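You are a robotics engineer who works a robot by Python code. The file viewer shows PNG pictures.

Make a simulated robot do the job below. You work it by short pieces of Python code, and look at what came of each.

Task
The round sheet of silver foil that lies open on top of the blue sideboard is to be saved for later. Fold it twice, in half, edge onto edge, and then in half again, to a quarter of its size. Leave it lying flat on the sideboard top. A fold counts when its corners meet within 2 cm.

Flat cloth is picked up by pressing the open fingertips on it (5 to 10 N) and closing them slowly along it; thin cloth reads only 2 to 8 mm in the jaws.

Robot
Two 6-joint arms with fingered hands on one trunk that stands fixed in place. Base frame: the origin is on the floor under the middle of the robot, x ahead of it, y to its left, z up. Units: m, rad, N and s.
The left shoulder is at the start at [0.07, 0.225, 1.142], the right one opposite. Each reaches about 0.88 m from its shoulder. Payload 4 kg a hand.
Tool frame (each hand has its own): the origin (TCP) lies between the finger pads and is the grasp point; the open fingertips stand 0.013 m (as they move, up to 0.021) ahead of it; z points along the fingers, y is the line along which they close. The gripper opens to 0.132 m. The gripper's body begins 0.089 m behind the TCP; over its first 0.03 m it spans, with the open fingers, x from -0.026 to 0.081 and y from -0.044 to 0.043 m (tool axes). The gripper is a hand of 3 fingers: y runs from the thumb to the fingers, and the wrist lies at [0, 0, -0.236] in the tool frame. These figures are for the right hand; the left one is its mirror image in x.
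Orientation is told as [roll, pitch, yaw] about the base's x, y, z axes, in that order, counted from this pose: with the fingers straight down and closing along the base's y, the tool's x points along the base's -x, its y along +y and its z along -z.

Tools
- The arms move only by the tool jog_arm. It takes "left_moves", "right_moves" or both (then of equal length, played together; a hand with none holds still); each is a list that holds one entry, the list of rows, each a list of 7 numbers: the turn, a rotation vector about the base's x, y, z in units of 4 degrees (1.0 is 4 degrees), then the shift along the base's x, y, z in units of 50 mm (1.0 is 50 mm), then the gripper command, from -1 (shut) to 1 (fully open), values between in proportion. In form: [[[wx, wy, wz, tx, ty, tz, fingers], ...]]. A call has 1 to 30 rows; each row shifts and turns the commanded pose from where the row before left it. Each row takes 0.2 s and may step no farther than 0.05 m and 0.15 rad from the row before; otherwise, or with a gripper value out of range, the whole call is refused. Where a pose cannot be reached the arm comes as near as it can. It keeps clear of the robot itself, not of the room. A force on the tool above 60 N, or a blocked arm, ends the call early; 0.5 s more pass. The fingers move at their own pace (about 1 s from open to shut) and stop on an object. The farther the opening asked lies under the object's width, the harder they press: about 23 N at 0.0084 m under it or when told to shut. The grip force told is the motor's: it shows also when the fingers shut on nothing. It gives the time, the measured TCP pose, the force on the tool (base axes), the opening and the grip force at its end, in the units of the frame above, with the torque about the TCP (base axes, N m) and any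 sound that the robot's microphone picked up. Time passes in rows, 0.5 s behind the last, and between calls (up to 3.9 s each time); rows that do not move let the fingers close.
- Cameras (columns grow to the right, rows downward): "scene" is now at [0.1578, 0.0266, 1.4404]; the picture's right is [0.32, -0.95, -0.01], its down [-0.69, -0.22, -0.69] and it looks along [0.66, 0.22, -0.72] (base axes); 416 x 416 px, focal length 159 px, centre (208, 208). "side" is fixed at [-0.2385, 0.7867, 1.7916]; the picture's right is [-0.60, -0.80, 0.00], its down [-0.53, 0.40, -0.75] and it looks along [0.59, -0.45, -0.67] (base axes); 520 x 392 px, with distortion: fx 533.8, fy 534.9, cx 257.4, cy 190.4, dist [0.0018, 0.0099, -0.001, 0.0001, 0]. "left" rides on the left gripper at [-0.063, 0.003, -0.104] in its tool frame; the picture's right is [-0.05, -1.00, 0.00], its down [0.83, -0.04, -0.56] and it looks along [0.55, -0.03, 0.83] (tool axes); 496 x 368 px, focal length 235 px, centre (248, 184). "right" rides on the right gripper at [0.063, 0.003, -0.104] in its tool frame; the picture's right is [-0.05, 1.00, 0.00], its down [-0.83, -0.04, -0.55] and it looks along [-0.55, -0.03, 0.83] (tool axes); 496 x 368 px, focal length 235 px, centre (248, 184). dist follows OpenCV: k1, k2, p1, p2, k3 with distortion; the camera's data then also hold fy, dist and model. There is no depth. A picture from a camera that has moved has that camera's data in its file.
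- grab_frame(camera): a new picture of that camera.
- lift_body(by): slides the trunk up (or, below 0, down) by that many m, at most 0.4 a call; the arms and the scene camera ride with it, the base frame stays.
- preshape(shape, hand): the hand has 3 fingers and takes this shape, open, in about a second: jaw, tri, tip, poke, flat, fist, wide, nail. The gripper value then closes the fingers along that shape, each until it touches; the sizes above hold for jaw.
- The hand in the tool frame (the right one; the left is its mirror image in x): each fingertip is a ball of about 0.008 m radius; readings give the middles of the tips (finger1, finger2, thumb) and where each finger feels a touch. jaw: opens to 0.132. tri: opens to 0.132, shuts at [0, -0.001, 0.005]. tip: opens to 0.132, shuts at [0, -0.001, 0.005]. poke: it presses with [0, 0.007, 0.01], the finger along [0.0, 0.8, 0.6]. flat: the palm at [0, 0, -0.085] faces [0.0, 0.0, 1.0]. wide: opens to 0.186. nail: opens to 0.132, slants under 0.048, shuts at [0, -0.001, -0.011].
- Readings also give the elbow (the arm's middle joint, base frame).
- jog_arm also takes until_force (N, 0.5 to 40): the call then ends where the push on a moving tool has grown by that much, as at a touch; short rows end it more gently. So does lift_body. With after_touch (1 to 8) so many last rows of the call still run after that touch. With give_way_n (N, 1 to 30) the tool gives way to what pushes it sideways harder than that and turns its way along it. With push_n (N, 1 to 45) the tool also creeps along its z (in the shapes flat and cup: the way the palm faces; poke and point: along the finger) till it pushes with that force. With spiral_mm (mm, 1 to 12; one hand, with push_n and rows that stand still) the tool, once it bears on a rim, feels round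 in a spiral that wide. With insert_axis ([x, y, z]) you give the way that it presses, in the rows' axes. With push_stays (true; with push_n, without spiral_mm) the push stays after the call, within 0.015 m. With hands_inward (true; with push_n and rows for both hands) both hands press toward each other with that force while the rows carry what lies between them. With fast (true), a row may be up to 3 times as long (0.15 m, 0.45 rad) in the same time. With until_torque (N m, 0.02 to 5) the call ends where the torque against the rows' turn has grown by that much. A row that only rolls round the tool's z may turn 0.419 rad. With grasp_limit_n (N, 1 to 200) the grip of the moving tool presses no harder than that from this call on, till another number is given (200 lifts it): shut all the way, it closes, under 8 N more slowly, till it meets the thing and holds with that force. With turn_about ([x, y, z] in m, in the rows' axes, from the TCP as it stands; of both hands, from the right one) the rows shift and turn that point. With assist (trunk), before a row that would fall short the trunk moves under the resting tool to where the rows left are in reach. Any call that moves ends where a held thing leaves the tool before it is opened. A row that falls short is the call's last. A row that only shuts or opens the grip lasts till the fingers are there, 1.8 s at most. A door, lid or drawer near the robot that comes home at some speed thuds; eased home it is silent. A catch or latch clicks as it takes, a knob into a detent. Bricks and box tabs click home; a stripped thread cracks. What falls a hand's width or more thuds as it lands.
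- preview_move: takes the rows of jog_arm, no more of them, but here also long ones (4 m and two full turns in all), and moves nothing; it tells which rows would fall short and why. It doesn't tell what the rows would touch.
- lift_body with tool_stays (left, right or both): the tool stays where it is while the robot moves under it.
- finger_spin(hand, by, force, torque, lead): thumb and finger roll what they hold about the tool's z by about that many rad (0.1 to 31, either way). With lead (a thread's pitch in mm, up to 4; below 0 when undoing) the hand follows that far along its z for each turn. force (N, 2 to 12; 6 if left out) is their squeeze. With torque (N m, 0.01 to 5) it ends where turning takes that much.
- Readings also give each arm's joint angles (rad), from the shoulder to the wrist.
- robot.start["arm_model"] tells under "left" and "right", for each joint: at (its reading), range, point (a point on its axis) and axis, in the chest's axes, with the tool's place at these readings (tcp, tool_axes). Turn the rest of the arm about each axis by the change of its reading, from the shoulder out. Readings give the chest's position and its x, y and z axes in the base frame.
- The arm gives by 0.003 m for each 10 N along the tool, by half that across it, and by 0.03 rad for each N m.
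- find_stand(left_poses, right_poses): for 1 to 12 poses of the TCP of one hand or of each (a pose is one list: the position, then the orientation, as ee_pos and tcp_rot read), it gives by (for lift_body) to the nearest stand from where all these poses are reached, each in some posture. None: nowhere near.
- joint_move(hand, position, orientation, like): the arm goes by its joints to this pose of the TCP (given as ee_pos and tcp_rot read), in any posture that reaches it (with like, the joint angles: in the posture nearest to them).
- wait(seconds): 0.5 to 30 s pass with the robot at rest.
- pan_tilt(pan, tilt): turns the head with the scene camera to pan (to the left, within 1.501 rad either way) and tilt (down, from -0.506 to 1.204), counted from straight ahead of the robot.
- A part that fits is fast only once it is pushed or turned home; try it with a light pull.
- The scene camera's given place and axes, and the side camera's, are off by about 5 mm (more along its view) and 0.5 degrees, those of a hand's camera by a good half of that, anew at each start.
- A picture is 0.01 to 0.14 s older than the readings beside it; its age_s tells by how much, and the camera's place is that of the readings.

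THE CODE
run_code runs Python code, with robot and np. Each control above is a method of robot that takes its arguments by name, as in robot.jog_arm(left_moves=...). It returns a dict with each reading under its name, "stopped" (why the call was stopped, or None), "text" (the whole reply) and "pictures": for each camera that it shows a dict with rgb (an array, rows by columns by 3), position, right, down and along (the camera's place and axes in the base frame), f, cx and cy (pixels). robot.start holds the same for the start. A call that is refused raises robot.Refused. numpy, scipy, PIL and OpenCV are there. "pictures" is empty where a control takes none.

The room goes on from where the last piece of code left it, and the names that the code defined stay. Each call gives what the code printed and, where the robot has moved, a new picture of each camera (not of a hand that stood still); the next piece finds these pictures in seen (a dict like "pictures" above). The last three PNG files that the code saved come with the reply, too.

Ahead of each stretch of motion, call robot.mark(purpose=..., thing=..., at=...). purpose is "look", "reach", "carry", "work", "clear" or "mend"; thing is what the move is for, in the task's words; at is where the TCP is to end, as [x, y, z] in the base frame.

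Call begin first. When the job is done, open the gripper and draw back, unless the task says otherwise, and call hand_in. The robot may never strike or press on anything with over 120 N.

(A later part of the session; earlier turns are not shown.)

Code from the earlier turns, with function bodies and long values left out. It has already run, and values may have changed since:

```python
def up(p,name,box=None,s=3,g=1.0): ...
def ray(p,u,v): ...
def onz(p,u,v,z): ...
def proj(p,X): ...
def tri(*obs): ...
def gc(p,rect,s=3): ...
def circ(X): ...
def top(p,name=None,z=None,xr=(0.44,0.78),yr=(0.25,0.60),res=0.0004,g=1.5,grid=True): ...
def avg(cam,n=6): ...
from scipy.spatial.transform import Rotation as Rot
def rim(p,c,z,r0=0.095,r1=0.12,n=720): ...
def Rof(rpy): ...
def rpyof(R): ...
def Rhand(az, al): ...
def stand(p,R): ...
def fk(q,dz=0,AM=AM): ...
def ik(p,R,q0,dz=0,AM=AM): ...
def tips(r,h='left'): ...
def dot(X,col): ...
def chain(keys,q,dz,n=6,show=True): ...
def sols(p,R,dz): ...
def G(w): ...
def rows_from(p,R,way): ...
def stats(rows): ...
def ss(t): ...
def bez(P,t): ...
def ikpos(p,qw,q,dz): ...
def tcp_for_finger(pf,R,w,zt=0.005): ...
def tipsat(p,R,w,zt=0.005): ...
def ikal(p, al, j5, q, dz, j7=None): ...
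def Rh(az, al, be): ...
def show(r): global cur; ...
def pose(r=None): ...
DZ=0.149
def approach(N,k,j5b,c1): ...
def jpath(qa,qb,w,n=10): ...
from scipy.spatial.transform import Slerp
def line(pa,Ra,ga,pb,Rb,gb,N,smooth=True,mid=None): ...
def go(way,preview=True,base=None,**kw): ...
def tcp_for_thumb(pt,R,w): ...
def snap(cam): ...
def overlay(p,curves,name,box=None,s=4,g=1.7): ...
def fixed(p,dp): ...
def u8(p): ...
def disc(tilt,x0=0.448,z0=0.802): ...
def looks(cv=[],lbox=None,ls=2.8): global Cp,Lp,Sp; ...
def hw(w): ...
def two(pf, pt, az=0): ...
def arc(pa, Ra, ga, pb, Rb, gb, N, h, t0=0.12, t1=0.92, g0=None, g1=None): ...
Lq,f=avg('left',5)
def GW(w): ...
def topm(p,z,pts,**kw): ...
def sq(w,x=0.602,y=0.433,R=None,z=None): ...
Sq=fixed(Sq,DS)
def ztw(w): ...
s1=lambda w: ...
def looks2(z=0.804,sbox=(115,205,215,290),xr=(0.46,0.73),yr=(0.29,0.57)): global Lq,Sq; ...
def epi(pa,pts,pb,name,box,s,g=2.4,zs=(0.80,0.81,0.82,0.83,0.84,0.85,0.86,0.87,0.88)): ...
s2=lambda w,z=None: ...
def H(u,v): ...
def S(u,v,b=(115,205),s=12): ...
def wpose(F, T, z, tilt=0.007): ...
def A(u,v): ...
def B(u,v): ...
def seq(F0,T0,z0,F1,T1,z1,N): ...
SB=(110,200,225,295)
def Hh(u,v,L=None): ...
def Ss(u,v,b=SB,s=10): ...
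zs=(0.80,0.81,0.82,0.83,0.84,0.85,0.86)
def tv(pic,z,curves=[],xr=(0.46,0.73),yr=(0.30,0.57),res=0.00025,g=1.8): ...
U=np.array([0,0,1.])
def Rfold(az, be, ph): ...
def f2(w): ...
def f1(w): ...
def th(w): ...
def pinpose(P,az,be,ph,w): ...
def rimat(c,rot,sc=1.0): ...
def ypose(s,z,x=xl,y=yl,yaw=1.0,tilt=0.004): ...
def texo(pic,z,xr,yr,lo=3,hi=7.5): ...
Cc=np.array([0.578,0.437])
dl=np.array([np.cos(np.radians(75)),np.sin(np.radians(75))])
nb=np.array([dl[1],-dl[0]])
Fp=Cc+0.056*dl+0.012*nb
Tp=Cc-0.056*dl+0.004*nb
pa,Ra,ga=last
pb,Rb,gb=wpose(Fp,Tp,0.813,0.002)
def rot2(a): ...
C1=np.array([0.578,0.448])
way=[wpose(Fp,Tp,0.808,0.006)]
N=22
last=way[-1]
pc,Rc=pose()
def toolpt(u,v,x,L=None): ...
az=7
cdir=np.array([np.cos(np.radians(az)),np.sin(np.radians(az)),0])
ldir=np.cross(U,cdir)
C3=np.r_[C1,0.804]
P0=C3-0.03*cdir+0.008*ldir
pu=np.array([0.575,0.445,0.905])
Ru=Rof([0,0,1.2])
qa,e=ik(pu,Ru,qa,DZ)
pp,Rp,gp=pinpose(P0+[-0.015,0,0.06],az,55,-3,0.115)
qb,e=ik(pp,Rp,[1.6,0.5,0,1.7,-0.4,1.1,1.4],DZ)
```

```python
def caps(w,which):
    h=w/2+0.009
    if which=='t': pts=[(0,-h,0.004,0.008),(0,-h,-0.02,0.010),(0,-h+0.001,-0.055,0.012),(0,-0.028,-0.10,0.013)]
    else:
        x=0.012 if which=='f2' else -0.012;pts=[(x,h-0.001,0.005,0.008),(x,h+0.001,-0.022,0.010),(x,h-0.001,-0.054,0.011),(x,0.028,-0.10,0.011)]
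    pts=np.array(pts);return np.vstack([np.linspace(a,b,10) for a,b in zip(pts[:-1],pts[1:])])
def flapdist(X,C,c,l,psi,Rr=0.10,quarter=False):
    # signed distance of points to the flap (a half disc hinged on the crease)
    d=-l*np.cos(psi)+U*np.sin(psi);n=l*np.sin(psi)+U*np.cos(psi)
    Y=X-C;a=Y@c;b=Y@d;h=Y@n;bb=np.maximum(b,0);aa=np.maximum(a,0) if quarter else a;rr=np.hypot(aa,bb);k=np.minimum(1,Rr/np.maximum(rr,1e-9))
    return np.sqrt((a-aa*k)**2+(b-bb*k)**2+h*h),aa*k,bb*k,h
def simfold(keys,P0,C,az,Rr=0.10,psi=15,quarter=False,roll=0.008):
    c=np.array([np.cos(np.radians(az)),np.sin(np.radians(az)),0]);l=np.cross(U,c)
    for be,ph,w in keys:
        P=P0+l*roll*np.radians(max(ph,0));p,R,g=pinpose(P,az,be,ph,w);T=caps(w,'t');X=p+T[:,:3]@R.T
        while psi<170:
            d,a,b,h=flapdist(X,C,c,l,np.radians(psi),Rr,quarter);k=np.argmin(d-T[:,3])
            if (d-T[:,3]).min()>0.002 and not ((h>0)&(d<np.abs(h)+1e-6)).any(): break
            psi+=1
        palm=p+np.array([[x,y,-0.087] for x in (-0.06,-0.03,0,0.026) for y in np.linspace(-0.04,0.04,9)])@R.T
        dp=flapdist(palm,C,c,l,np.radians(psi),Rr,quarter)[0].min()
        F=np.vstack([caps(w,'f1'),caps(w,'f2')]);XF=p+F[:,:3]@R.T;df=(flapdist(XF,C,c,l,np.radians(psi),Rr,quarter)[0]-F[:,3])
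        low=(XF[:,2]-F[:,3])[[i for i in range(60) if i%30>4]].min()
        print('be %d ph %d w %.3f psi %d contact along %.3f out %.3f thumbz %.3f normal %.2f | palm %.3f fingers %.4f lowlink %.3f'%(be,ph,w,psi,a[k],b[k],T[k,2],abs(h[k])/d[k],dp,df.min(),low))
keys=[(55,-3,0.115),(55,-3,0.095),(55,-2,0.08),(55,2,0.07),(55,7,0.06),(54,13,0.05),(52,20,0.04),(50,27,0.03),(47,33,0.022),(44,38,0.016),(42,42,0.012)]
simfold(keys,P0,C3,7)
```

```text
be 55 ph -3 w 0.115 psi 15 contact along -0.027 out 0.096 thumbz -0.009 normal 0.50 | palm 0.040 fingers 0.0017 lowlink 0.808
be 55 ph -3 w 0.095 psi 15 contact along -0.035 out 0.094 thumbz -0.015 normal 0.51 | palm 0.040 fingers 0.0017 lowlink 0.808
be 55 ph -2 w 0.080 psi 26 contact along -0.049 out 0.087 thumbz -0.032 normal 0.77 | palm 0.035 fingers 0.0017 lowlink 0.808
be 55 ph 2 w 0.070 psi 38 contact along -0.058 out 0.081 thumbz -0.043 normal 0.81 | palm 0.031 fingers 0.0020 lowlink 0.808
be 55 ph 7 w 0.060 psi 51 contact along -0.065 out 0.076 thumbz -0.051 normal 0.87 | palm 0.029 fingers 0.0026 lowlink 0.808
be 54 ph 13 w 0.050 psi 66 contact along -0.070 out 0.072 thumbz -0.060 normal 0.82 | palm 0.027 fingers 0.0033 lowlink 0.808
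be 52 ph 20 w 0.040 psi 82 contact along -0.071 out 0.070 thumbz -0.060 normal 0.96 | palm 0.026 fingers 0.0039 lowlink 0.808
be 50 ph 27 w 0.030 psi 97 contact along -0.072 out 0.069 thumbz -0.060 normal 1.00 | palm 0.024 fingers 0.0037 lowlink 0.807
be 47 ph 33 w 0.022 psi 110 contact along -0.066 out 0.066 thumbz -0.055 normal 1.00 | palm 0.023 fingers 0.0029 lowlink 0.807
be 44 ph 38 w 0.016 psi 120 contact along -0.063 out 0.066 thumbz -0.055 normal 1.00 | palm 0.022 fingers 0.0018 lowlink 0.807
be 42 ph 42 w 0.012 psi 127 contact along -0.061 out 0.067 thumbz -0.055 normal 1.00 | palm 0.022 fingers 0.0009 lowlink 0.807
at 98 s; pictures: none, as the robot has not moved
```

```python
for e_,keys in [(0.03,[(55,-3,0.115),(55,-3,0.095),(55,-2,0.08),(53,4,0.072),(50,11,0.065),(47,18,0.057),(44,25,0.048),(40,31,0.038),(36,36,0.027),(33,40,0.018),(32,42,0.012)]),
                (0.02,[(55,-3,0.115),(55,-3,0.095),(55,-2,0.083),(54,5,0.076),(52,13,0.07),(50,21,0.062),(47,28,0.052),(44,33,0.04),(40,37,0.028),(37,40,0.018),(35,42,0.012)])]:
    P=C3-e_*cdir+0.008*ldir;P[2]=0.8085;simfold(keys,P,C3,7);q=qb.copy()
    for be,ph,w in keys:
        p,R,g=pinpose(P,az,be,ph,w);q,e=ik(p,R,q,DZ);print(np.round(q,2),round(e,4),end=';')
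    print()
```

```text
be 55 ph -3 w 0.115 psi 15 contact along -0.027 out 0.096 thumbz -0.009 normal 0.50 | palm 0.040 fingers 0.0017 lowlink 0.808
be 55 ph -3 w 0.095 psi 15 contact along -0.035 out 0.094 thumbz -0.015 normal 0.51 | palm 0.040 fingers 0.0017 lowlink 0.808
be 55 ph -2 w 0.080 psi 26 contact along -0.049 out 0.087 thumbz -0.032 normal 0.77 | palm 0.035 fingers 0.0017 lowlink 0.808
be 53 ph 4 w 0.072 psi 39 contact along -0.056 out 0.083 thumbz -0.043 normal 0.71 | palm 0.033 fingers 0.0022 lowlink 0.809
be 50 ph 11 w 0.065 psi 53 contact along -0.059 out 0.081 thumbz -0.047 normal 0.86 | palm 0.032 fingers 0.0031 lowlink 0.809
be 47 ph 18 w 0.057 psi 68 contact along -0.061 out 0.079 thumbz -0.055 normal 0.84 | palm 0.030 fingers 0.0040 lowlink 0.809
be 44 ph 25 w 0.048 psi 84 contact along -0.063 out 0.078 thumbz -0.060 normal 0.90 | palm 0.028 fingers 0.0045 lowlink 0.809
be 40 ph 31 w 0.038 psi 98 contact along -0.062 out 0.079 thumbz -0.065 normal 0.90 | palm 0.024 fingers 0.0042 lowlink 0.809
be 36 ph 36 w 0.027 psi 111 contact along -0.060 out 0.080 thumbz -0.065 normal 0.99 | palm 0.022 fingers 0.0031 lowlink 0.809
be 33 ph 40 w 0.018 psi 121 contact along -0.053 out 0.073 thumbz -0.055 normal 1.00 | palm 0.020 fingers 0.0019 lowlink 0.808
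be 32 ph 42 w 0.012 psi 127 contact along -0.052 out 0.072 thumbz -0.055 normal 1.00 | palm 0.019 fingers 0.0009 lowlink 0.808
[ 1.63  0.47  0.    1.77 -0.27  1.11  1.43] 0.0;[ 1.64  0.51  0.    1.76 -0.3   1.1   1.43] 0.0;[ 1.64  0.54  0.    1.76 -0.35  1.09  1.44] 0.0;[ 1.69  0.62  0.    1.75 -0.48  0.99  1.54] 0.0;[ 1.73  0.71  0.    1.73 -0.66  0.87  1.69] 0.0;[ 1.76  0.79  0.    1.68 -0.88  0.76  1.9 ] 0.0;[ 1.77  0.84  0.    1.6  -1.15  0.71  2.2 ] 0.0;[ 1.74  0.86  0.    1.49 -1.44  0.7   2.54] 0.0;[ 1.69  0.85  0.    1.37 -1.67  0.77  2.83] 0.0;[ 1.63  0.83  0.    1.26 -1.78  0.87  3.  ] 0.0021;[ 1.61  0.83  0.    1.24 -1.77  0.91  3.  ] 0.0111;
be 55 ph -3 w 0.115 psi 15 contact along -0.023 out 0.097 thumbz -0.015 normal 0.44 | palm 0.035 fingers 0.0017 lowlink 0.808
be 55 ph -3 w 0.095 psi 15 contact along -0.029 out 0.096 thumbz -0.017 normal 0.49 | palm 0.035 fingers 0.0017 lowlink 0.808
be 55 ph -2 w 0.083 psi 27 contact along -0.045 out 0.089 thumbz -0.039 normal 0.66 | palm 0.028 fingers 0.0017 lowlink 0.808
be 54 ph 5 w 0.076 psi 40 contact along -0.051 out 0.086 thumbz -0.047 normal 0.73 | palm 0.026 fingers 0.0023 lowlink 0.808
be 52 ph 13 w 0.070 psi 54 contact along -0.053 out 0.085 thumbz -0.051 normal 0.84 | palm 0.024 fingers 0.0033 lowlink 0.808
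be 50 ph 21 w 0.062 psi 70 contact along -0.057 out 0.082 thumbz -0.060 normal 0.81 | palm 0.022 fingers 0.0044 lowlink 0.808
be 47 ph 28 w 0.052 psi 85 contact along -0.059 out 0.081 thumbz -0.065 normal 0.85 | palm 0.021 fingers 0.0048 lowlink 0.808
be 44 ph 33 w 0.040 psi 99 contact along -0.059 out 0.081 thumbz -0.065 normal 0.99 | palm 0.019 fingers 0.0043 lowlink 0.808
be 40 ph 37 w 0.028 psi 111 contact along -0.057 out 0.082 thumbz -0.070 normal 0.98 | palm 0.017 fingers 0.0032 lowlink 0.808
be 37 ph 40 w 0.018 psi 121 contact along -0.047 out 0.071 thumbz -0.055 normal 1.00 | palm 0.016 fingers 0.0019 lowlink 0.808
be 35 ph 42 w 0.012 psi 127 contact along -0.045 out 0.070 thumbz -0.055 normal 1.00 | palm 0.015 fingers 0.0009 lowlink 0.808
[ 1.63  0.46  0.    1.74 -0.27  1.09  1.44] 0.0;[ 1.64  0.49  0.    1.74 -0.3   1.07  1.44] 0.0;[ 1.64  0.52  0.    1.73 -0.34  1.06  1.45] 0.0;[ 1.68  0.61  0.    1.72 -0.49  1.    1.58] 0.0;[ 1.71  0.69  0.    1.7  -0.68  0.9   1.76] 0.0;[ 1.73  0.77  0.    1.64 -0.9   0.84  1.99] 0.0;[ 1.72  0.81  0.    1.56 -1.15  0.8   2.27] 0.0;[ 1.7   0.83  0.    1.47 -1.35  0.8   2.51] 0.0;[ 1.66  0.83  0.    1.36 -1.54  0.83  2.76] 0.0;[ 1.61  0.82  0.    1.26 -1.66  0.89  2.93] 0.0;[ 1.58  0.81  0.    1.21 -1.71  0.93  3.  ] 0.0042;
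at 98 s; pictures: none, as the robot has not moved
```

```python
P0=C3-0.022*cdir+0.008*ldir;P0[2]=0.8085
pp,Rp,gp=pinpose(P0+[-0.02,0,0.085],az,56,-3,0.118);qb,e=ik(pp,Rp,qb,DZ)
pu=np.array([0.57,0.44,0.93]);Ru=Rof([0,0,1.0]);qa,e=ik(pu,Ru,qa,DZ);jpath(qa,qb,0.118,5)
pa,Ra,ga=last
robot.mark(purpose='reach',thing='sheet of silver foil',at=[float(v) for v in pinpose(P0,az,56,-3,0.118)[0]])
way=[(pa+[0,0,0.003],Ra,ga),(pa+[0,0,0.012],Ra,ga),(pa+[0,0,0.028],Ra,ga)]
sl=Slerp([0,1],Rot.from_matrix([Ra,Ru]))
for i,t in enumerate((0.2,0.42,0.63,0.83,1.0)): way.append((pa+[0,0,0.028]+(pu-pa-[0,0,0.028])*t,sl(t).as_matrix(),ga+(gp-ga)*t))
r=go(way,base=last[:2])
r=robot.joint_move(hand='left',position=pp.tolist(),orientation=rpyof(Rp).tolist(),like=qb.tolist());show(r);last=(pp,Rp,gp)
SB=(105,200,225,305)
looks2(sbox=SB)
```

```text
0.0 [0.57 0.44 0.93] z [ 0. -0. -1.] y [-0.84  0.54  0.  ] fing [0.514 0.476 0.925] thumb [0.627 0.403 0.926]
  0.2 [0.58  0.423 0.892] z [ 0.2  -0.02 -0.98] y [-0.68  0.71 -0.16] fing [0.535 0.47  0.877] thumb [0.627 0.374 0.899]
  0.4 [0.583 0.406 0.871] z [ 0.39 -0.03 -0.92] y [-0.49  0.84 -0.24] fing [0.552 0.462 0.851] thumb [0.618 0.349 0.884]
  0.6 [0.579 0.393 0.867] z [ 0.57 -0.01 -0.82] y [-0.31  0.92 -0.23] fing [0.561 0.455 0.848] thumb [0.603 0.331 0.879]
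  0.8 [0.567 0.387 0.878] z [ 0.71  0.04 -0.7 ] y [-0.18  0.98 -0.12] fing [0.558 0.452 0.866] thumb [0.582 0.321 0.884]
  1.0 [0.546 0.387 0.903] z [ 0.82  0.13 -0.56] y [-0.12  0.99  0.05] fing [0.542 0.454 0.904] thumb [0.557 0.32  0.897]
stopped: None
time 100.2; ee_pos [0.57, 0.443, 0.9292]; tcp_rot [0.003, 0.001, 0.998]; wrist_force [-0.7, -0.4, 0.2]; torque [-0.02, 0.03, 0.01]; width 0.118; grasp_force 0.1; fingertips [[-0.0121, 0.0664, 0.0058], [0.0124, 0.0667, 0.0043], [0.0001, -0.0691, 0.0043]]; joint angles [2.077, 0.539, 0.0, 1.347, -0.391, -0.691, 2.389]; chest position [0.0257, 0.0005, 1.292]
tips [[0.5207, 0.4892, 0.9236], [0.5072, 0.4687, 0.9251], [0.628, 0.4055, 0.9247]]
  > left joints allow a turn about the tool's z of: [5.236, -0.698]
stopped: None
time 103.3; ee_pos [0.5455, 0.3876, 0.9029]; tcp_rot [0.096, -0.973, 0.05]; wrist_force [0.5, 0.0, 0.4]; torque [0.01, 0.0, -0.04]; width 0.118; grasp_force 0.1; fingertips [[-0.0121, 0.0664, 0.0058], [0.0118, 0.0672, 0.0062], [0.0001, -0.0691, 0.0043]]; joint angles [1.93, 0.689, 0.0, 2.044, -0.307, 1.084, 1.185]; chest position [0.0256, 0.0006, 1.292]
tips [[0.5485, 0.4545, 0.9132], [0.5353, 0.4547, 0.8933], [0.5579, 0.3198, 0.8967]]
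at 103 s; pictures: scene, left, side, a.png, b.png, c.png
```

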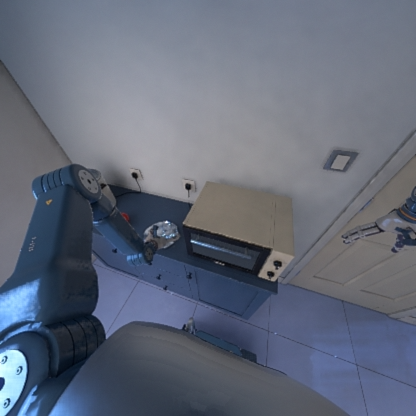

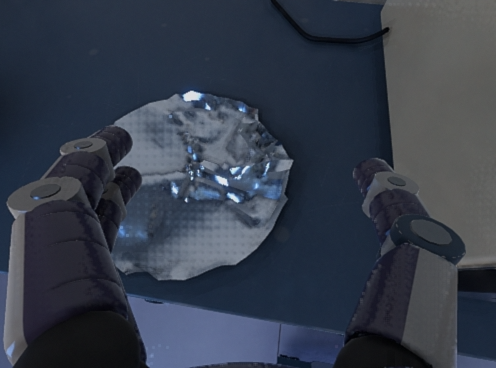

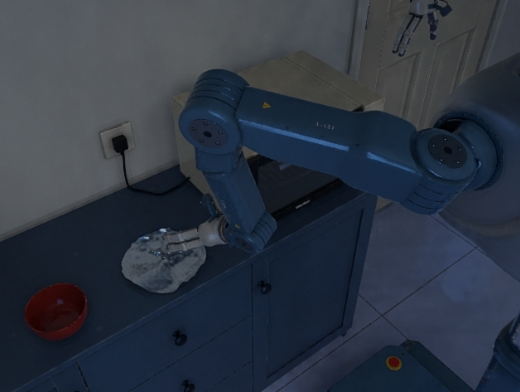

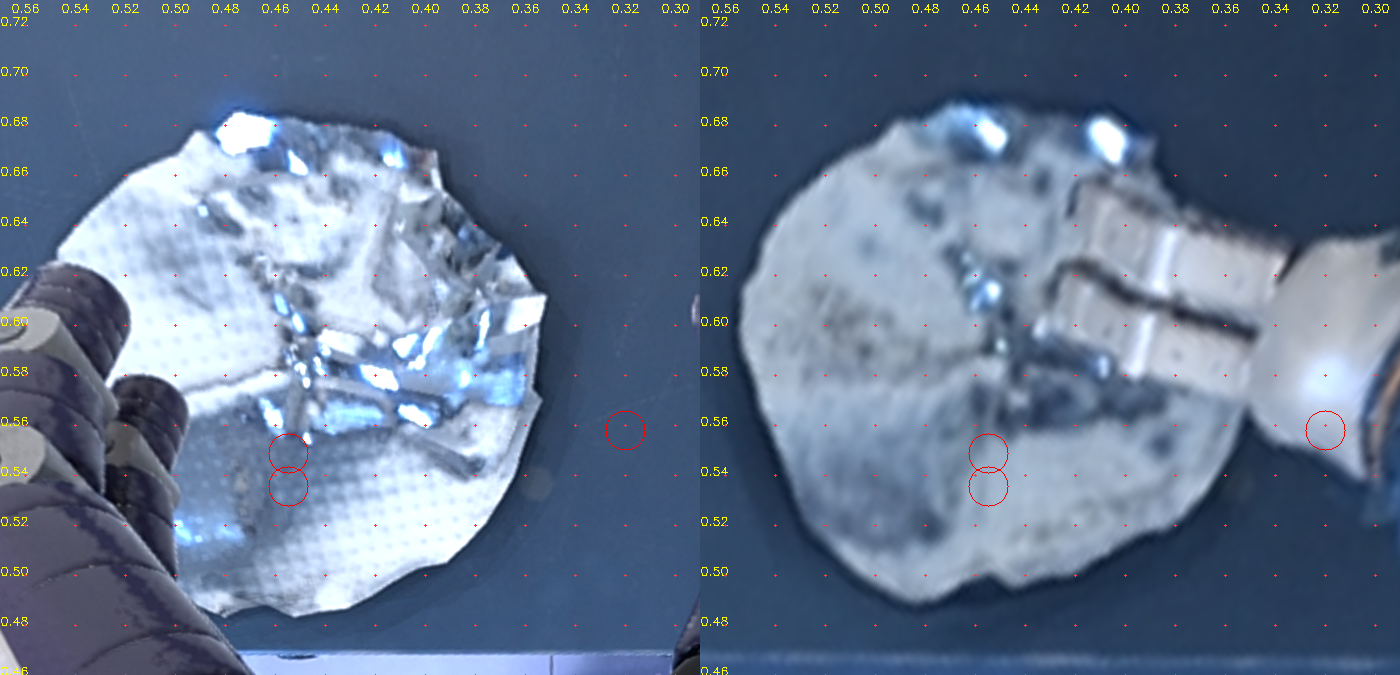

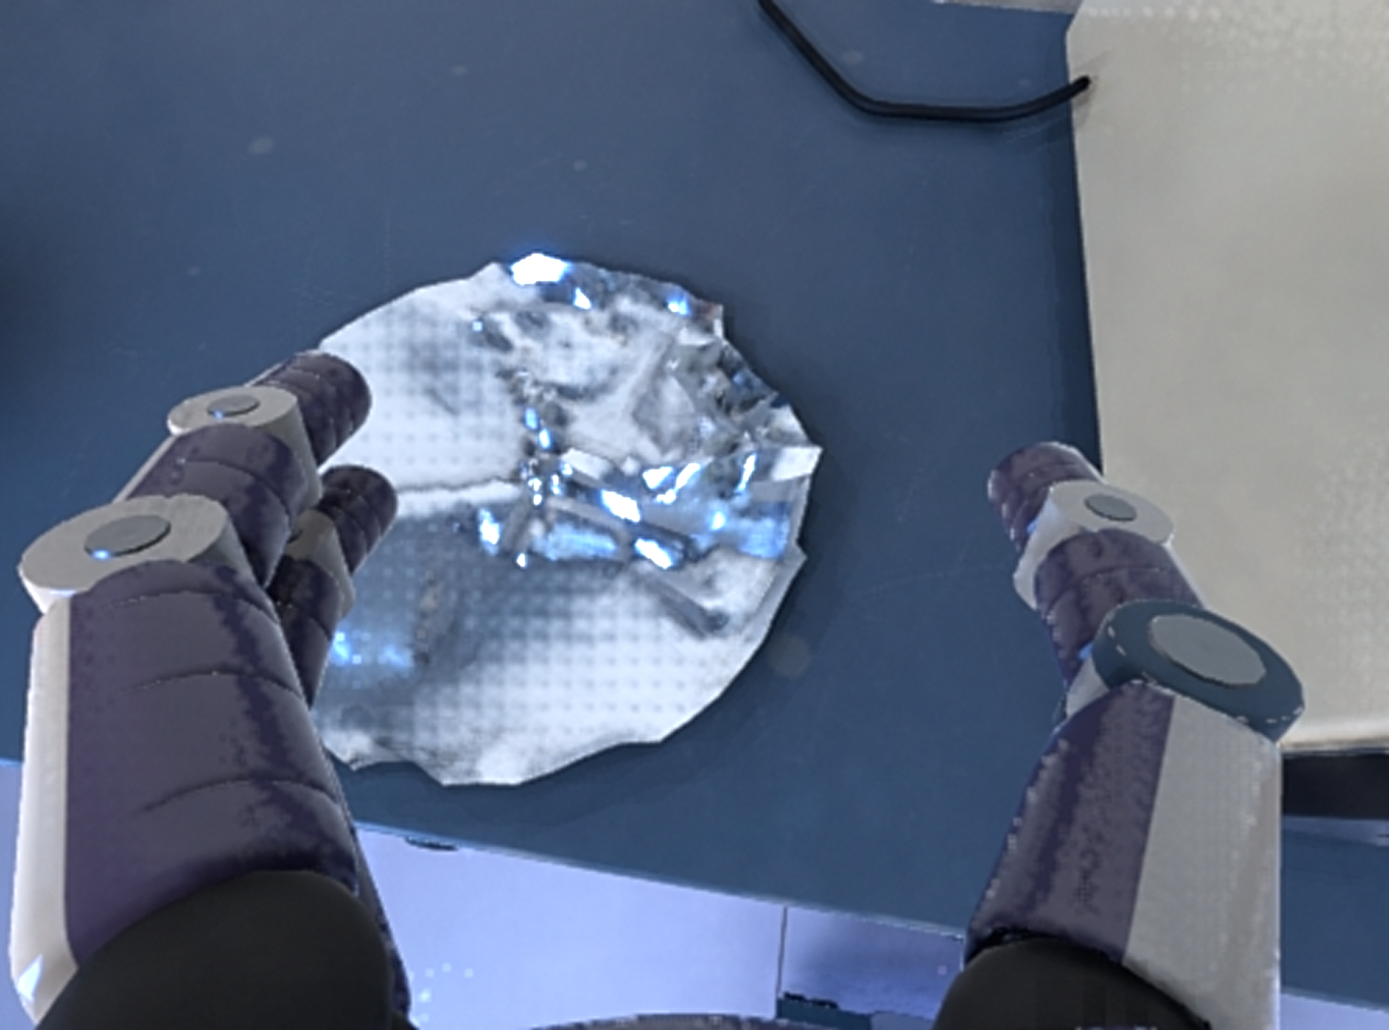

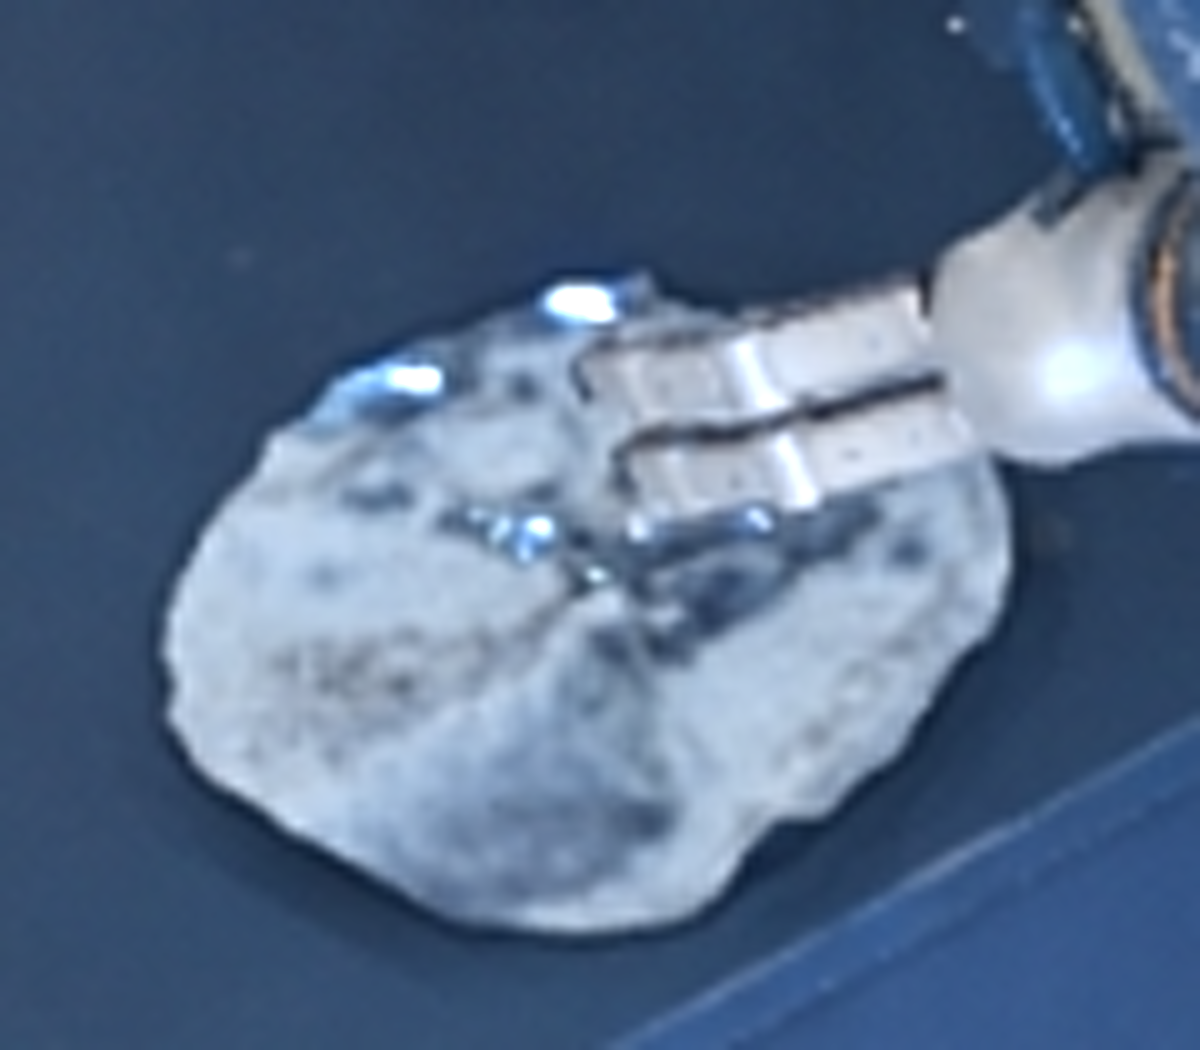

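```python
C3=np.array([0.582,0.449,0.804]);P0=C3-0.022*cdir+0.008*ldir;P0[2]=0.808
pb,Rb,gb=pinpose(P0+[0,0,0.007],az,56,-2.5,0.108)
robot.mark(purpose='reach',thing='sheet of silver foil',at=[float(v) for v in pb-[0,0,0.007]])
way=line(*last,pb,Rb,gb,8,mid=[pb+[0,0,0.04]])+[pinpose(P0+[0,0,dz],az,56,-2.5,0.108) for dz in (0.004,0.0015,0,0,0)]
r=go(way,base=last[:2]);last=way[-1]
looks2(sbox=SB)
```

```text
stopped: None
time 106.2; ee_pos [0.5688, 0.3939, 0.8187]; tcp_rot [0.071, -0.977, 0.062]; wrist_force [0.2, -0.2, 0.9]; torque [0.05, -0.01, -0.03]; width 0.1077; grasp_force 0.0; fingertips [[-0.0118, 0.0627, 0.005], [0.012, 0.0623, 0.0049], [0.0003, -0.064, 0.0035]]; joint angles [1.62, 0.478, 0.0, 1.724, -0.298, 1.096, 1.461]; chest position [0.0256, 0.0006, 1.292]
tips [[0.5719, 0.4571, 0.8282], [0.5586, 0.4559, 0.8085], [0.5792, 0.3308, 0.814]]
  > left_mean force: [-0.29, -0.14, 0.52]
  > left joints allow a turn about the tool's z of: [4.363, -1.396]
at 106 s; pictures: scene, left, side, a.png, b.png, c.png
```

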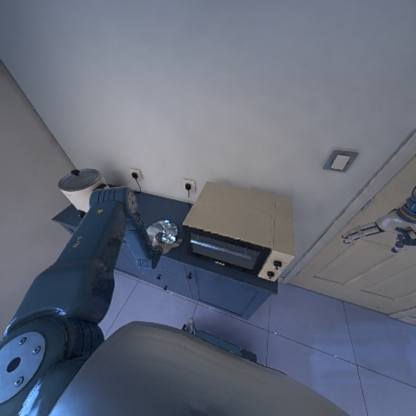

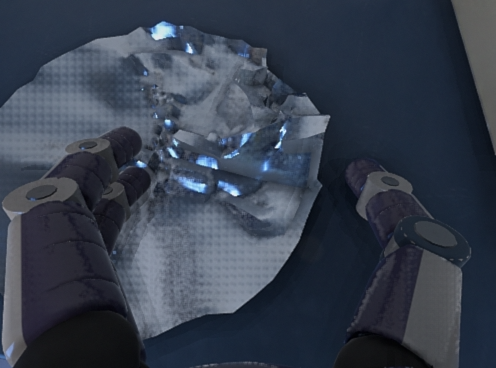

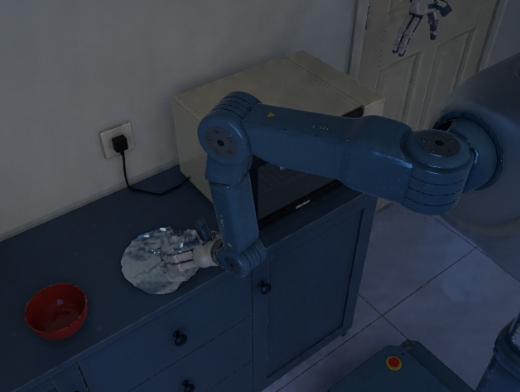

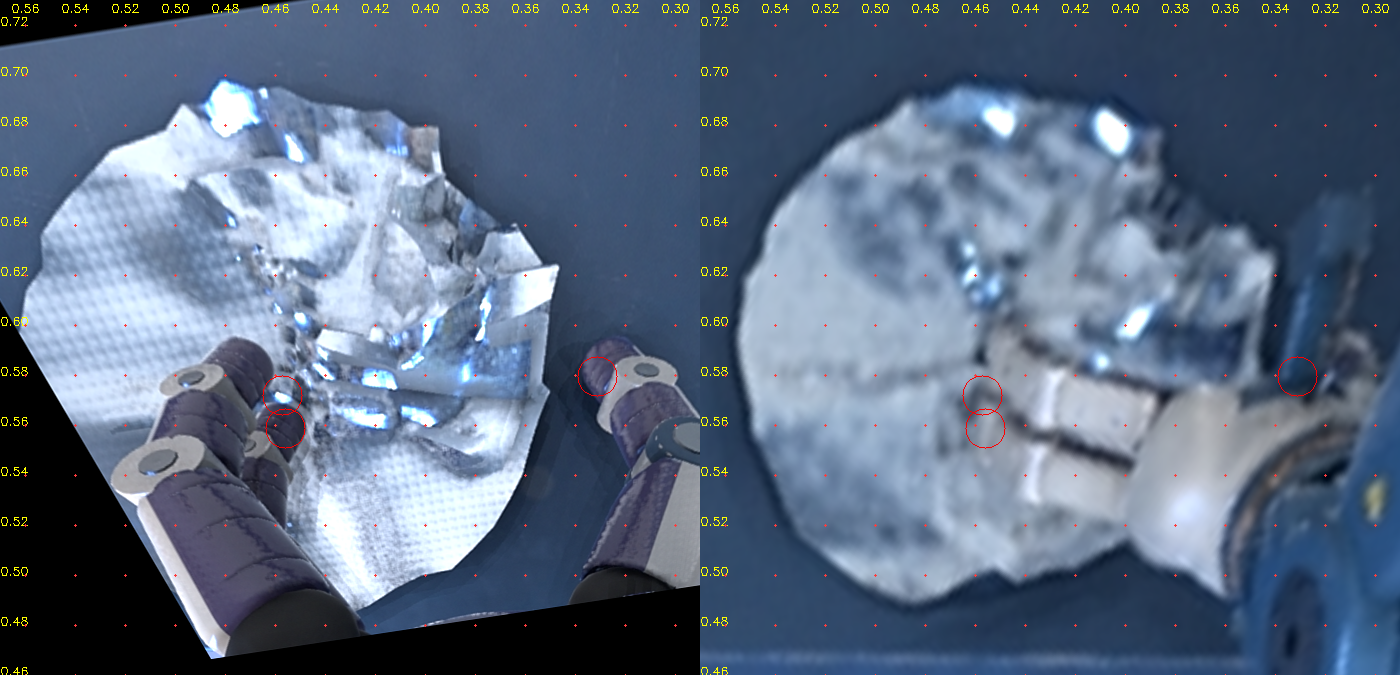

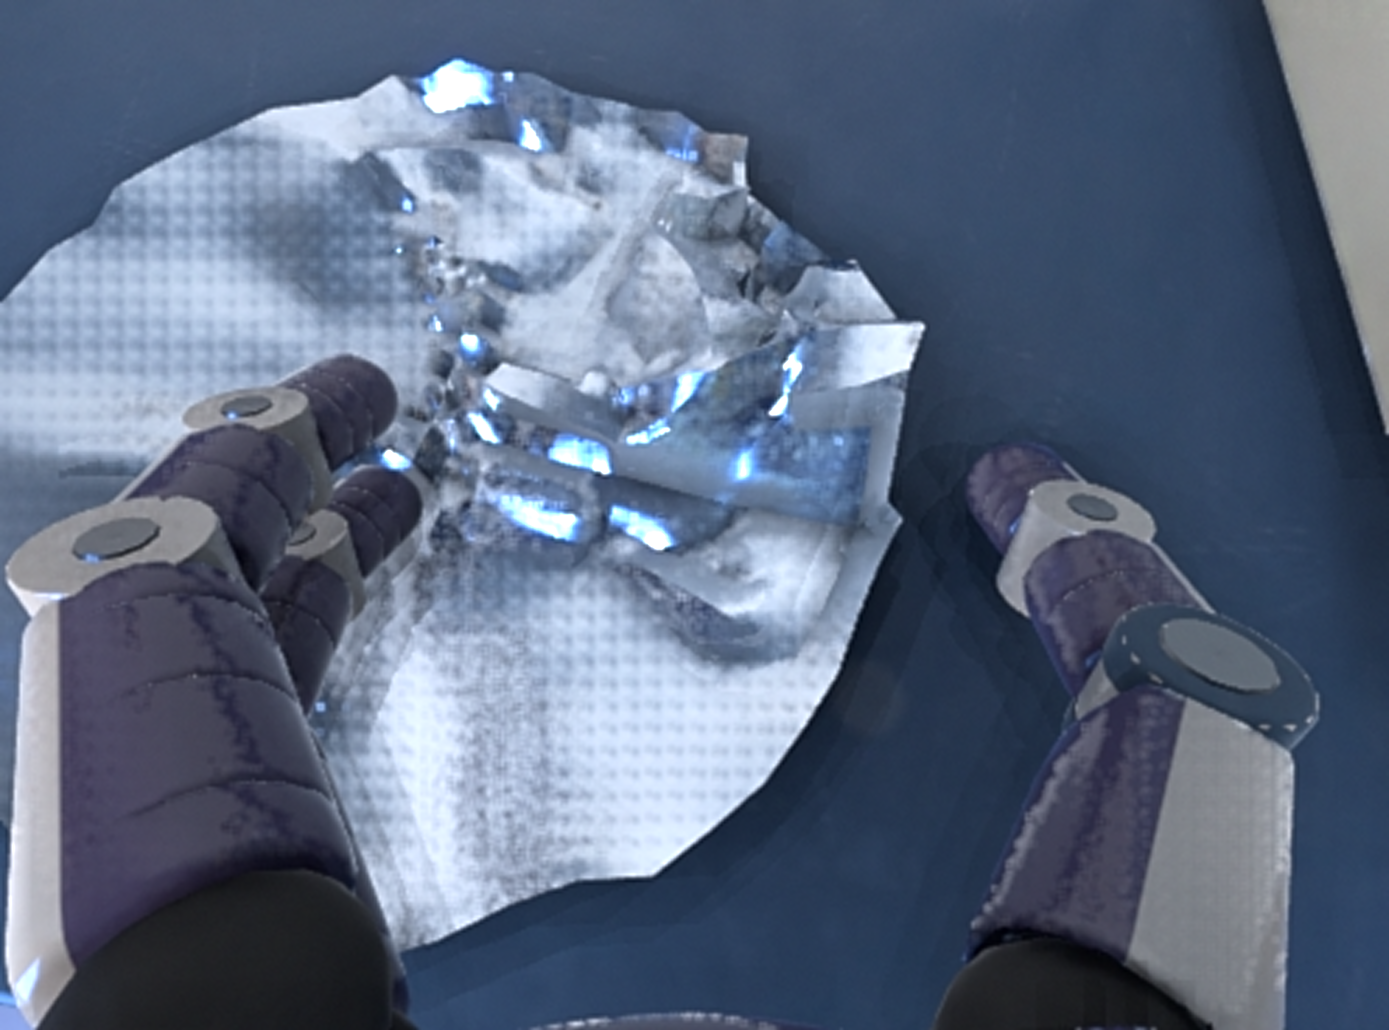

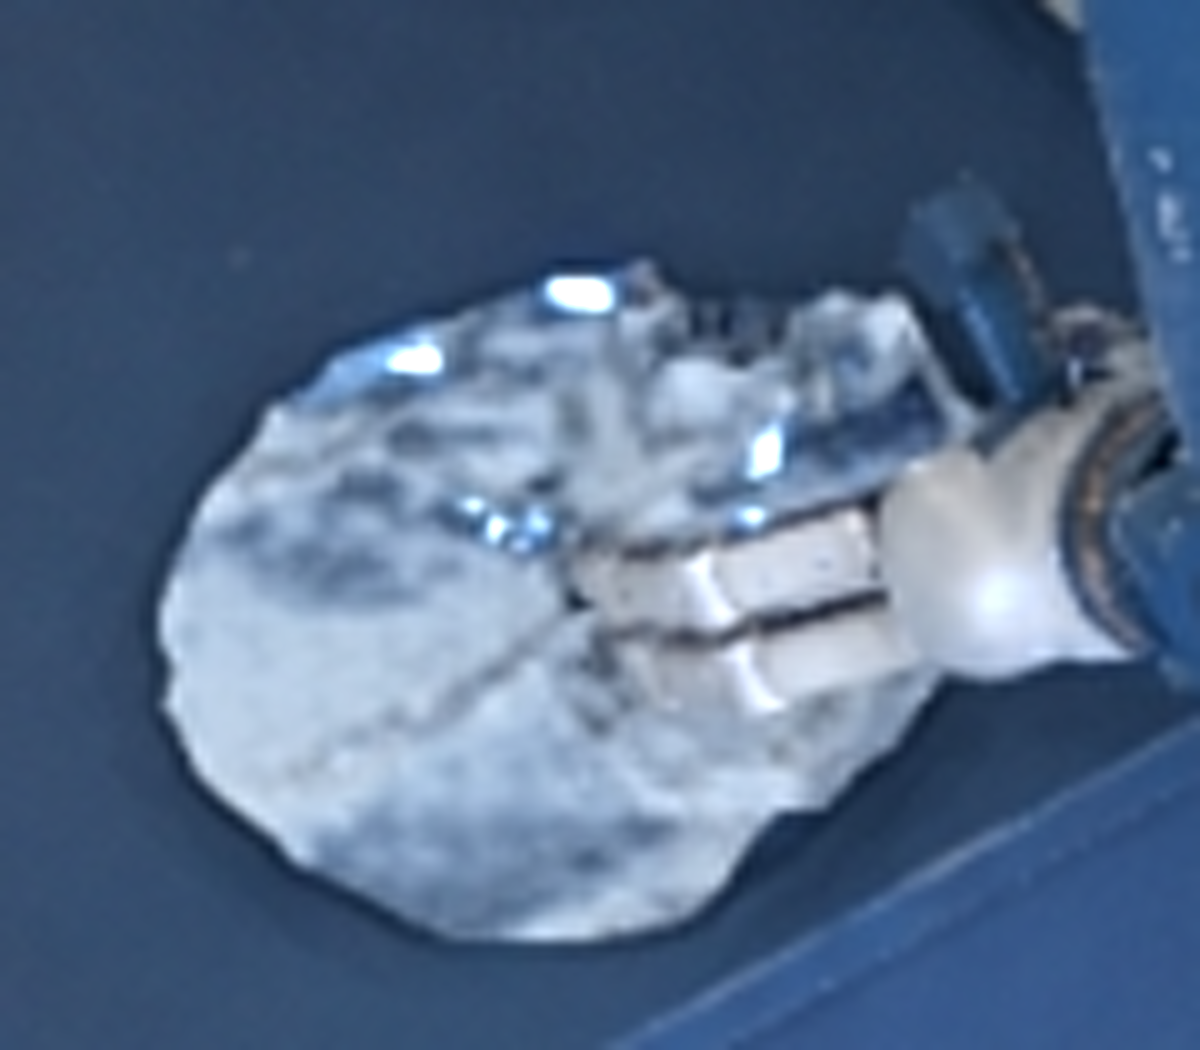

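```python
print(tri(Hh(922,325),Ss(900,295,SB)),tri(Hh(745,135),Ss(645,262,SB)),tri(Hh(858,262),Ss(838,290,SB)),tri(Hh(900,520),Ss(975,420,SB)))
pts=[(922,325),(900,520),(820,700),(655,878),(400,950),(745,135)]
epi(Lq,[Hh(*p)[1:] for p in pts],Sq,'c.png',np.array(SB),10,zs=zs)
```

```text
(array([0.58889696, 0.35976731, 0.84637174]), [0.0012436759354483861, 0.0012436759354484779]) (array([0.66131353, 0.39370326, 0.81955192]), [0.0013364934504031265, 0.001336493450402904]) (array([0.60418504, 0.36917663, 0.84165151]), [0.0009196175565838979, 0.0009196175565838299]) (array([0.56654186, 0.35502844, 0.81921722]), [0.0002700476160150081, 0.0002700476160149903])
at 106 s; pictures: c.png
```

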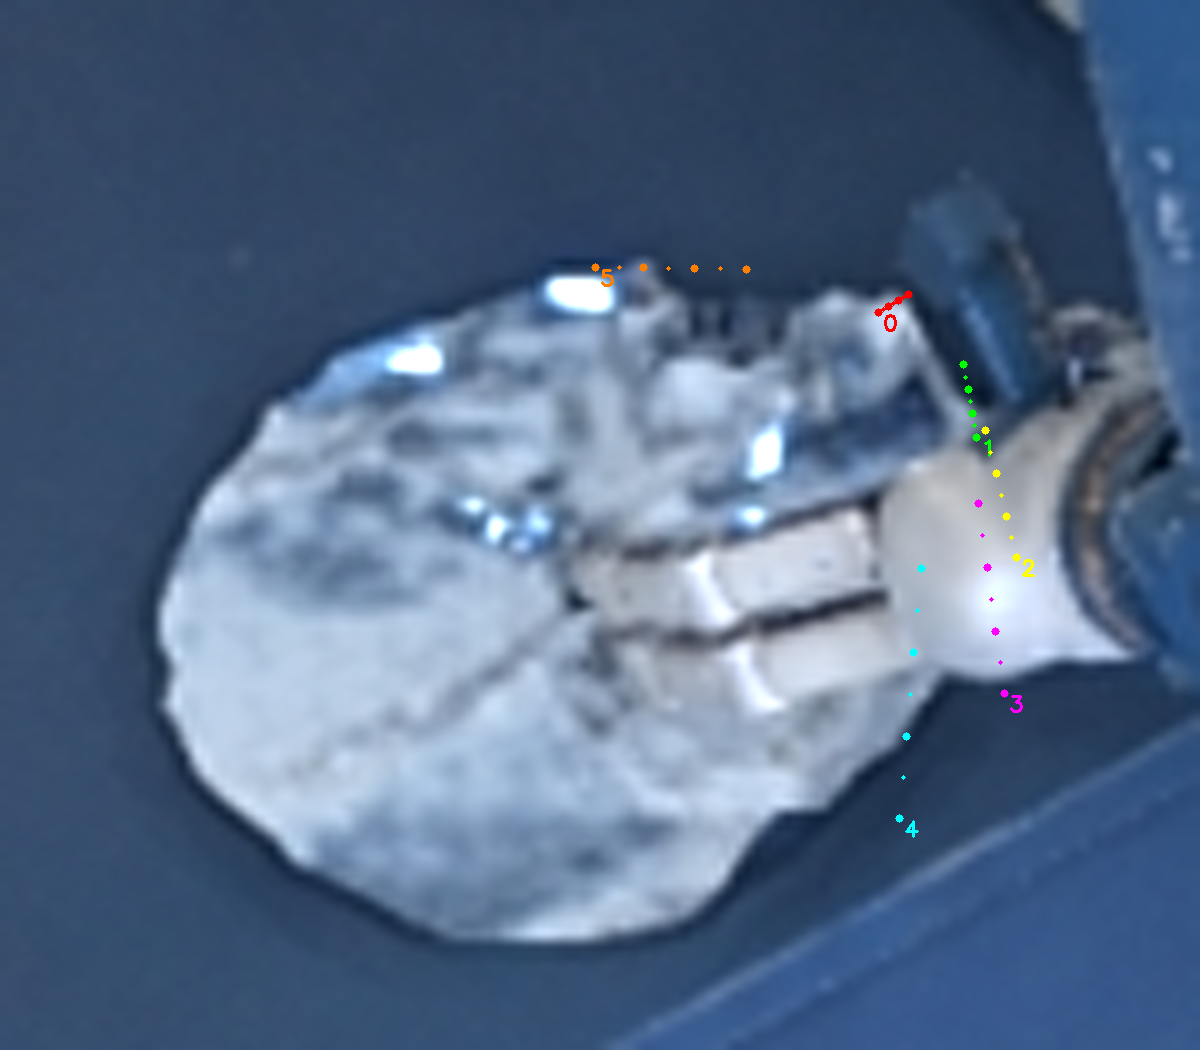

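```python
def phlow(be,w,dz=0.001): return -np.degrees(np.arcsin((0.012*np.sin(np.radians(be))-dz)/(w+0.017)))
def clear(P,az,be,ph,w):
    p,R,g=pinpose(P,az,be,ph,w);out=[]
    for nm in ('f1','f2','t'):
        F=caps(w,nm)[5:];X=p+F[:,:3]@R.T;dx=np.maximum(0.47-X[:,0],0);out.append((np.hypot(dx,np.maximum(X[:,2]-0.80,0))-F[:,3]).min())
    Bd=np.array([[x,y,z] for x in (-0.081,0.026) for y in (-0.044,0.044) for z in np.linspace(-0.089,-0.14,6)]);X=p+Bd@R.T
    out.append(np.hypot(np.maximum(0.47-X[:,0],0),np.maximum(X[:,2]-0.80,0)).min());return np.round(out,4)
P0=C3-0.026*cdir+0.0095*ldir;P0[2]=0.808
keys=[(80,phlow(80,w),w) for w in (0.108,0.09,0.075,0.066)]+[(80,-3,0.062),(79,5,0.06),(78,13,0.057),(76,21,0.053),(73,29,0.048),(70,36,0.041),(66,43,0.033),(62,48,0.024),(59,52,0.016)]
simfold(keys,P0,C3,7,Rr=0.094,psi=10);q=np.array([1.62,0.478,0,1.724,-0.298,1.096,1.461])
for be,ph,w in keys:
    P=P0+ldir*0.008*np.radians(max(ph,0));p,R,g=pinpose(P,az,be,ph,w);q,e=ik(p,R,q,DZ);print(np.round(q,2),round(e,4),clear(P,az,be,ph,w))
way=[pinpose(P0,az,*k) for k in keys];print(robot.preview_move(left_moves=[rows_from(*last[:2],way)])['text'])
```

```text
be 80 ph -4 w 0.108 psi 10 contact along -0.020 out 0.092 thumbz 0.004 normal 0.54 | palm 0.026 fingers 0.0028 lowlink 0.802
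be 80 ph -5 w 0.090 psi 10 contact along -0.028 out 0.090 thumbz -0.001 normal 0.81 | palm 0.026 fingers 0.0028 lowlink 0.802
be 80 ph -6 w 0.075 psi 15 contact along -0.050 out 0.079 thumbz -0.024 normal 0.94 | palm 0.026 fingers 0.0028 lowlink 0.802
be 80 ph -7 w 0.066 psi 19 contact along -0.062 out 0.071 thumbz -0.036 normal 0.95 | palm 0.026 fingers 0.0028 lowlink 0.802
be 80 ph -3 w 0.062 psi 26 contact along -0.065 out 0.068 thumbz -0.039 normal 0.95 | palm 0.026 fingers 0.0028 lowlink 0.802
be 79 ph 5 w 0.060 psi 37 contact along -0.066 out 0.067 thumbz -0.039 normal 0.98 | palm 0.026 fingers 0.0034 lowlink 0.802
be 78 ph 13 w 0.057 psi 48 contact along -0.068 out 0.065 thumbz -0.043 normal 0.95 | palm 0.027 fingers 0.0045 lowlink 0.802
be 76 ph 21 w 0.053 psi 61 contact along -0.070 out 0.062 thumbz -0.047 normal 0.93 | palm 0.027 fingers 0.0055 lowlink 0.802
be 73 ph 29 w 0.048 psi 76 contact along -0.072 out 0.061 thumbz -0.051 normal 0.91 | palm 0.028 fingers 0.0066 lowlink 0.802
be 70 ph 36 w 0.041 psi 91 contact along -0.073 out 0.060 thumbz -0.051 normal 0.98 | palm 0.029 fingers 0.0069 lowlink 0.802
be 66 ph 43 w 0.033 psi 107 contact along -0.073 out 0.059 thumbz -0.055 normal 0.96 | palm 0.029 fingers 0.0062 lowlink 0.802
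be 62 ph 48 w 0.024 psi 121 contact along -0.073 out 0.060 thumbz -0.055 normal 1.00 | palm 0.030 fingers 0.0044 lowlink 0.803
be 59 ph 52 w 0.016 psi 132 contact along -0.072 out 0.060 thumbz -0.055 normal 1.00 | palm 0.030 fingers 0.0023 lowlink 0.803
[ 1.29  0.37  0.    1.49 -0.23  1.62  1.54] 0.0 [0.0252 0.0017 0.0024 0.0015]
[ 1.29  0.39  0.    1.48 -0.25  1.62  1.53] 0.0 [0.0252 0.0017 0.0024 0.0008]
[ 1.28  0.4   0.    1.47 -0.26  1.61  1.52] 0.0 [0.0252 0.0017 0.0024 0.0001]
[ 1.28  0.41  0.    1.47 -0.27  1.61  1.51] 0.0 [0.0252 0.0018 0.0024 0.    ]
[ 1.29  0.43  0.    1.48 -0.3   1.61  1.58] 0.0 [0.0252 0.0016 0.0091 0.0063]
[ 1.32  0.47  0.    1.5  -0.37  1.58  1.71] 0.0 [0.0251 0.0017 0.0201 0.0157]
[ 1.35  0.51  0.    1.51 -0.44  1.56  1.85] 0.0 [0.0245 0.0016 0.0298 0.0162]
[ 1.38  0.57  0.    1.52 -0.54  1.52  1.98] 0.0 [0.0235 0.0018 0.038  0.0172]
[ 1.41  0.63  0.    1.51 -0.66  1.45  2.13] 0.0 [0.0221 0.002  0.044  0.0183]
[ 1.42  0.68  0.    1.48 -0.77  1.4   2.28] 0.0 [0.0204 0.0022 0.0459 0.0181]
[ 1.42  0.73  0.    1.42 -0.91  1.34  2.46] 0.0 [0.0184 0.0024 0.045  0.017 ]
[ 1.4   0.75  0.    1.34 -1.03  1.31  2.62] 0.0 [0.0167 0.0025 0.0407 0.0149]
[ 1.37  0.76  0.    1.26 -1.11  1.31  2.76] 0.0 [0.0152 0.0025 0.0355 0.0121]
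every row is in reach
left fingertips at the last pose, as now bent (base frame): [[0.562, 0.501, 0.784], [0.551, 0.484, 0.772], [0.565, 0.416, 0.878]]
at 106 s; pictures: scene, side
```

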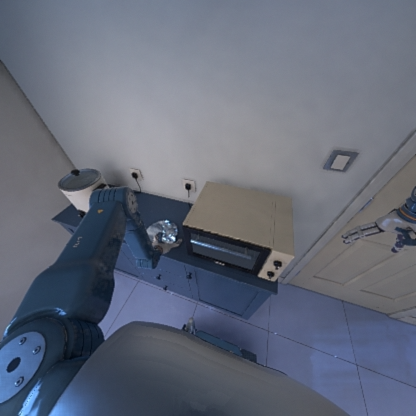

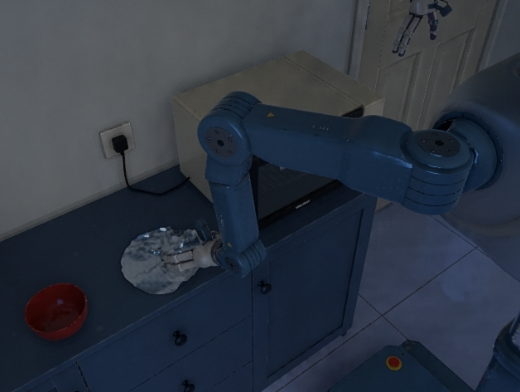

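```python
Pa=C3-0.022*cdir+0.008*ldir;Pa[2]=0.808;P0=C3-0.025*cdir+0.008*ldir;P0[2]=0.8075
way=[]
for i in range(1,6):
    t=i/5;be=56+18*t;w=0.108-0.008*t
    way.append(pinpose(Pa+(P0-Pa)*t,az,be,-2.5*(1-t)+phlow(be,w,0.0015)*t,w))
way+=[pinpose(P0,az,74,phlow(74,w,0.0015),w) for w in (0.095,0.090,0.085,0.080,0.076)]
print(clear(P0,az,74,phlow(74,0.076,0.0015),0.076))
robot.mark(purpose='work',thing='sheet of silver foil',at=[float(v) for v in way[-1][0]])
r=go(way,base=last[:2]);last=way[-1]
looks2(sbox=SB)
```

```text
[0.0257 0.0028 0.0039 0.0103]
stopped: None
time 109.3; ee_pos [0.5607, 0.4064, 0.8153]; tcp_rot [0.368, -1.274, -0.234]; wrist_force [0.0, -1.0, -0.4]; torque [0.0, -0.01, -0.02]; width 0.076; grasp_force 0.0; fingertips [[-0.0124, 0.0445, 0.0054], [0.0124, 0.0468, 0.0052], [-0.0007, -0.0472, 0.0038]]; joint angles [1.368, 0.426, 0.0, 1.557, -0.281, 1.501, 1.497]; chest position [0.0256, 0.0006, 1.292]
tips [[0.5641, 0.4503, 0.8304], [0.5566, 0.4542, 0.8069], [0.5701, 0.3603, 0.81]]
  > left joints allow a turn about the tool's z of: [4.363, -1.396]
at 109 s; pictures: scene, left, side, a.png, b.png, c.png
```

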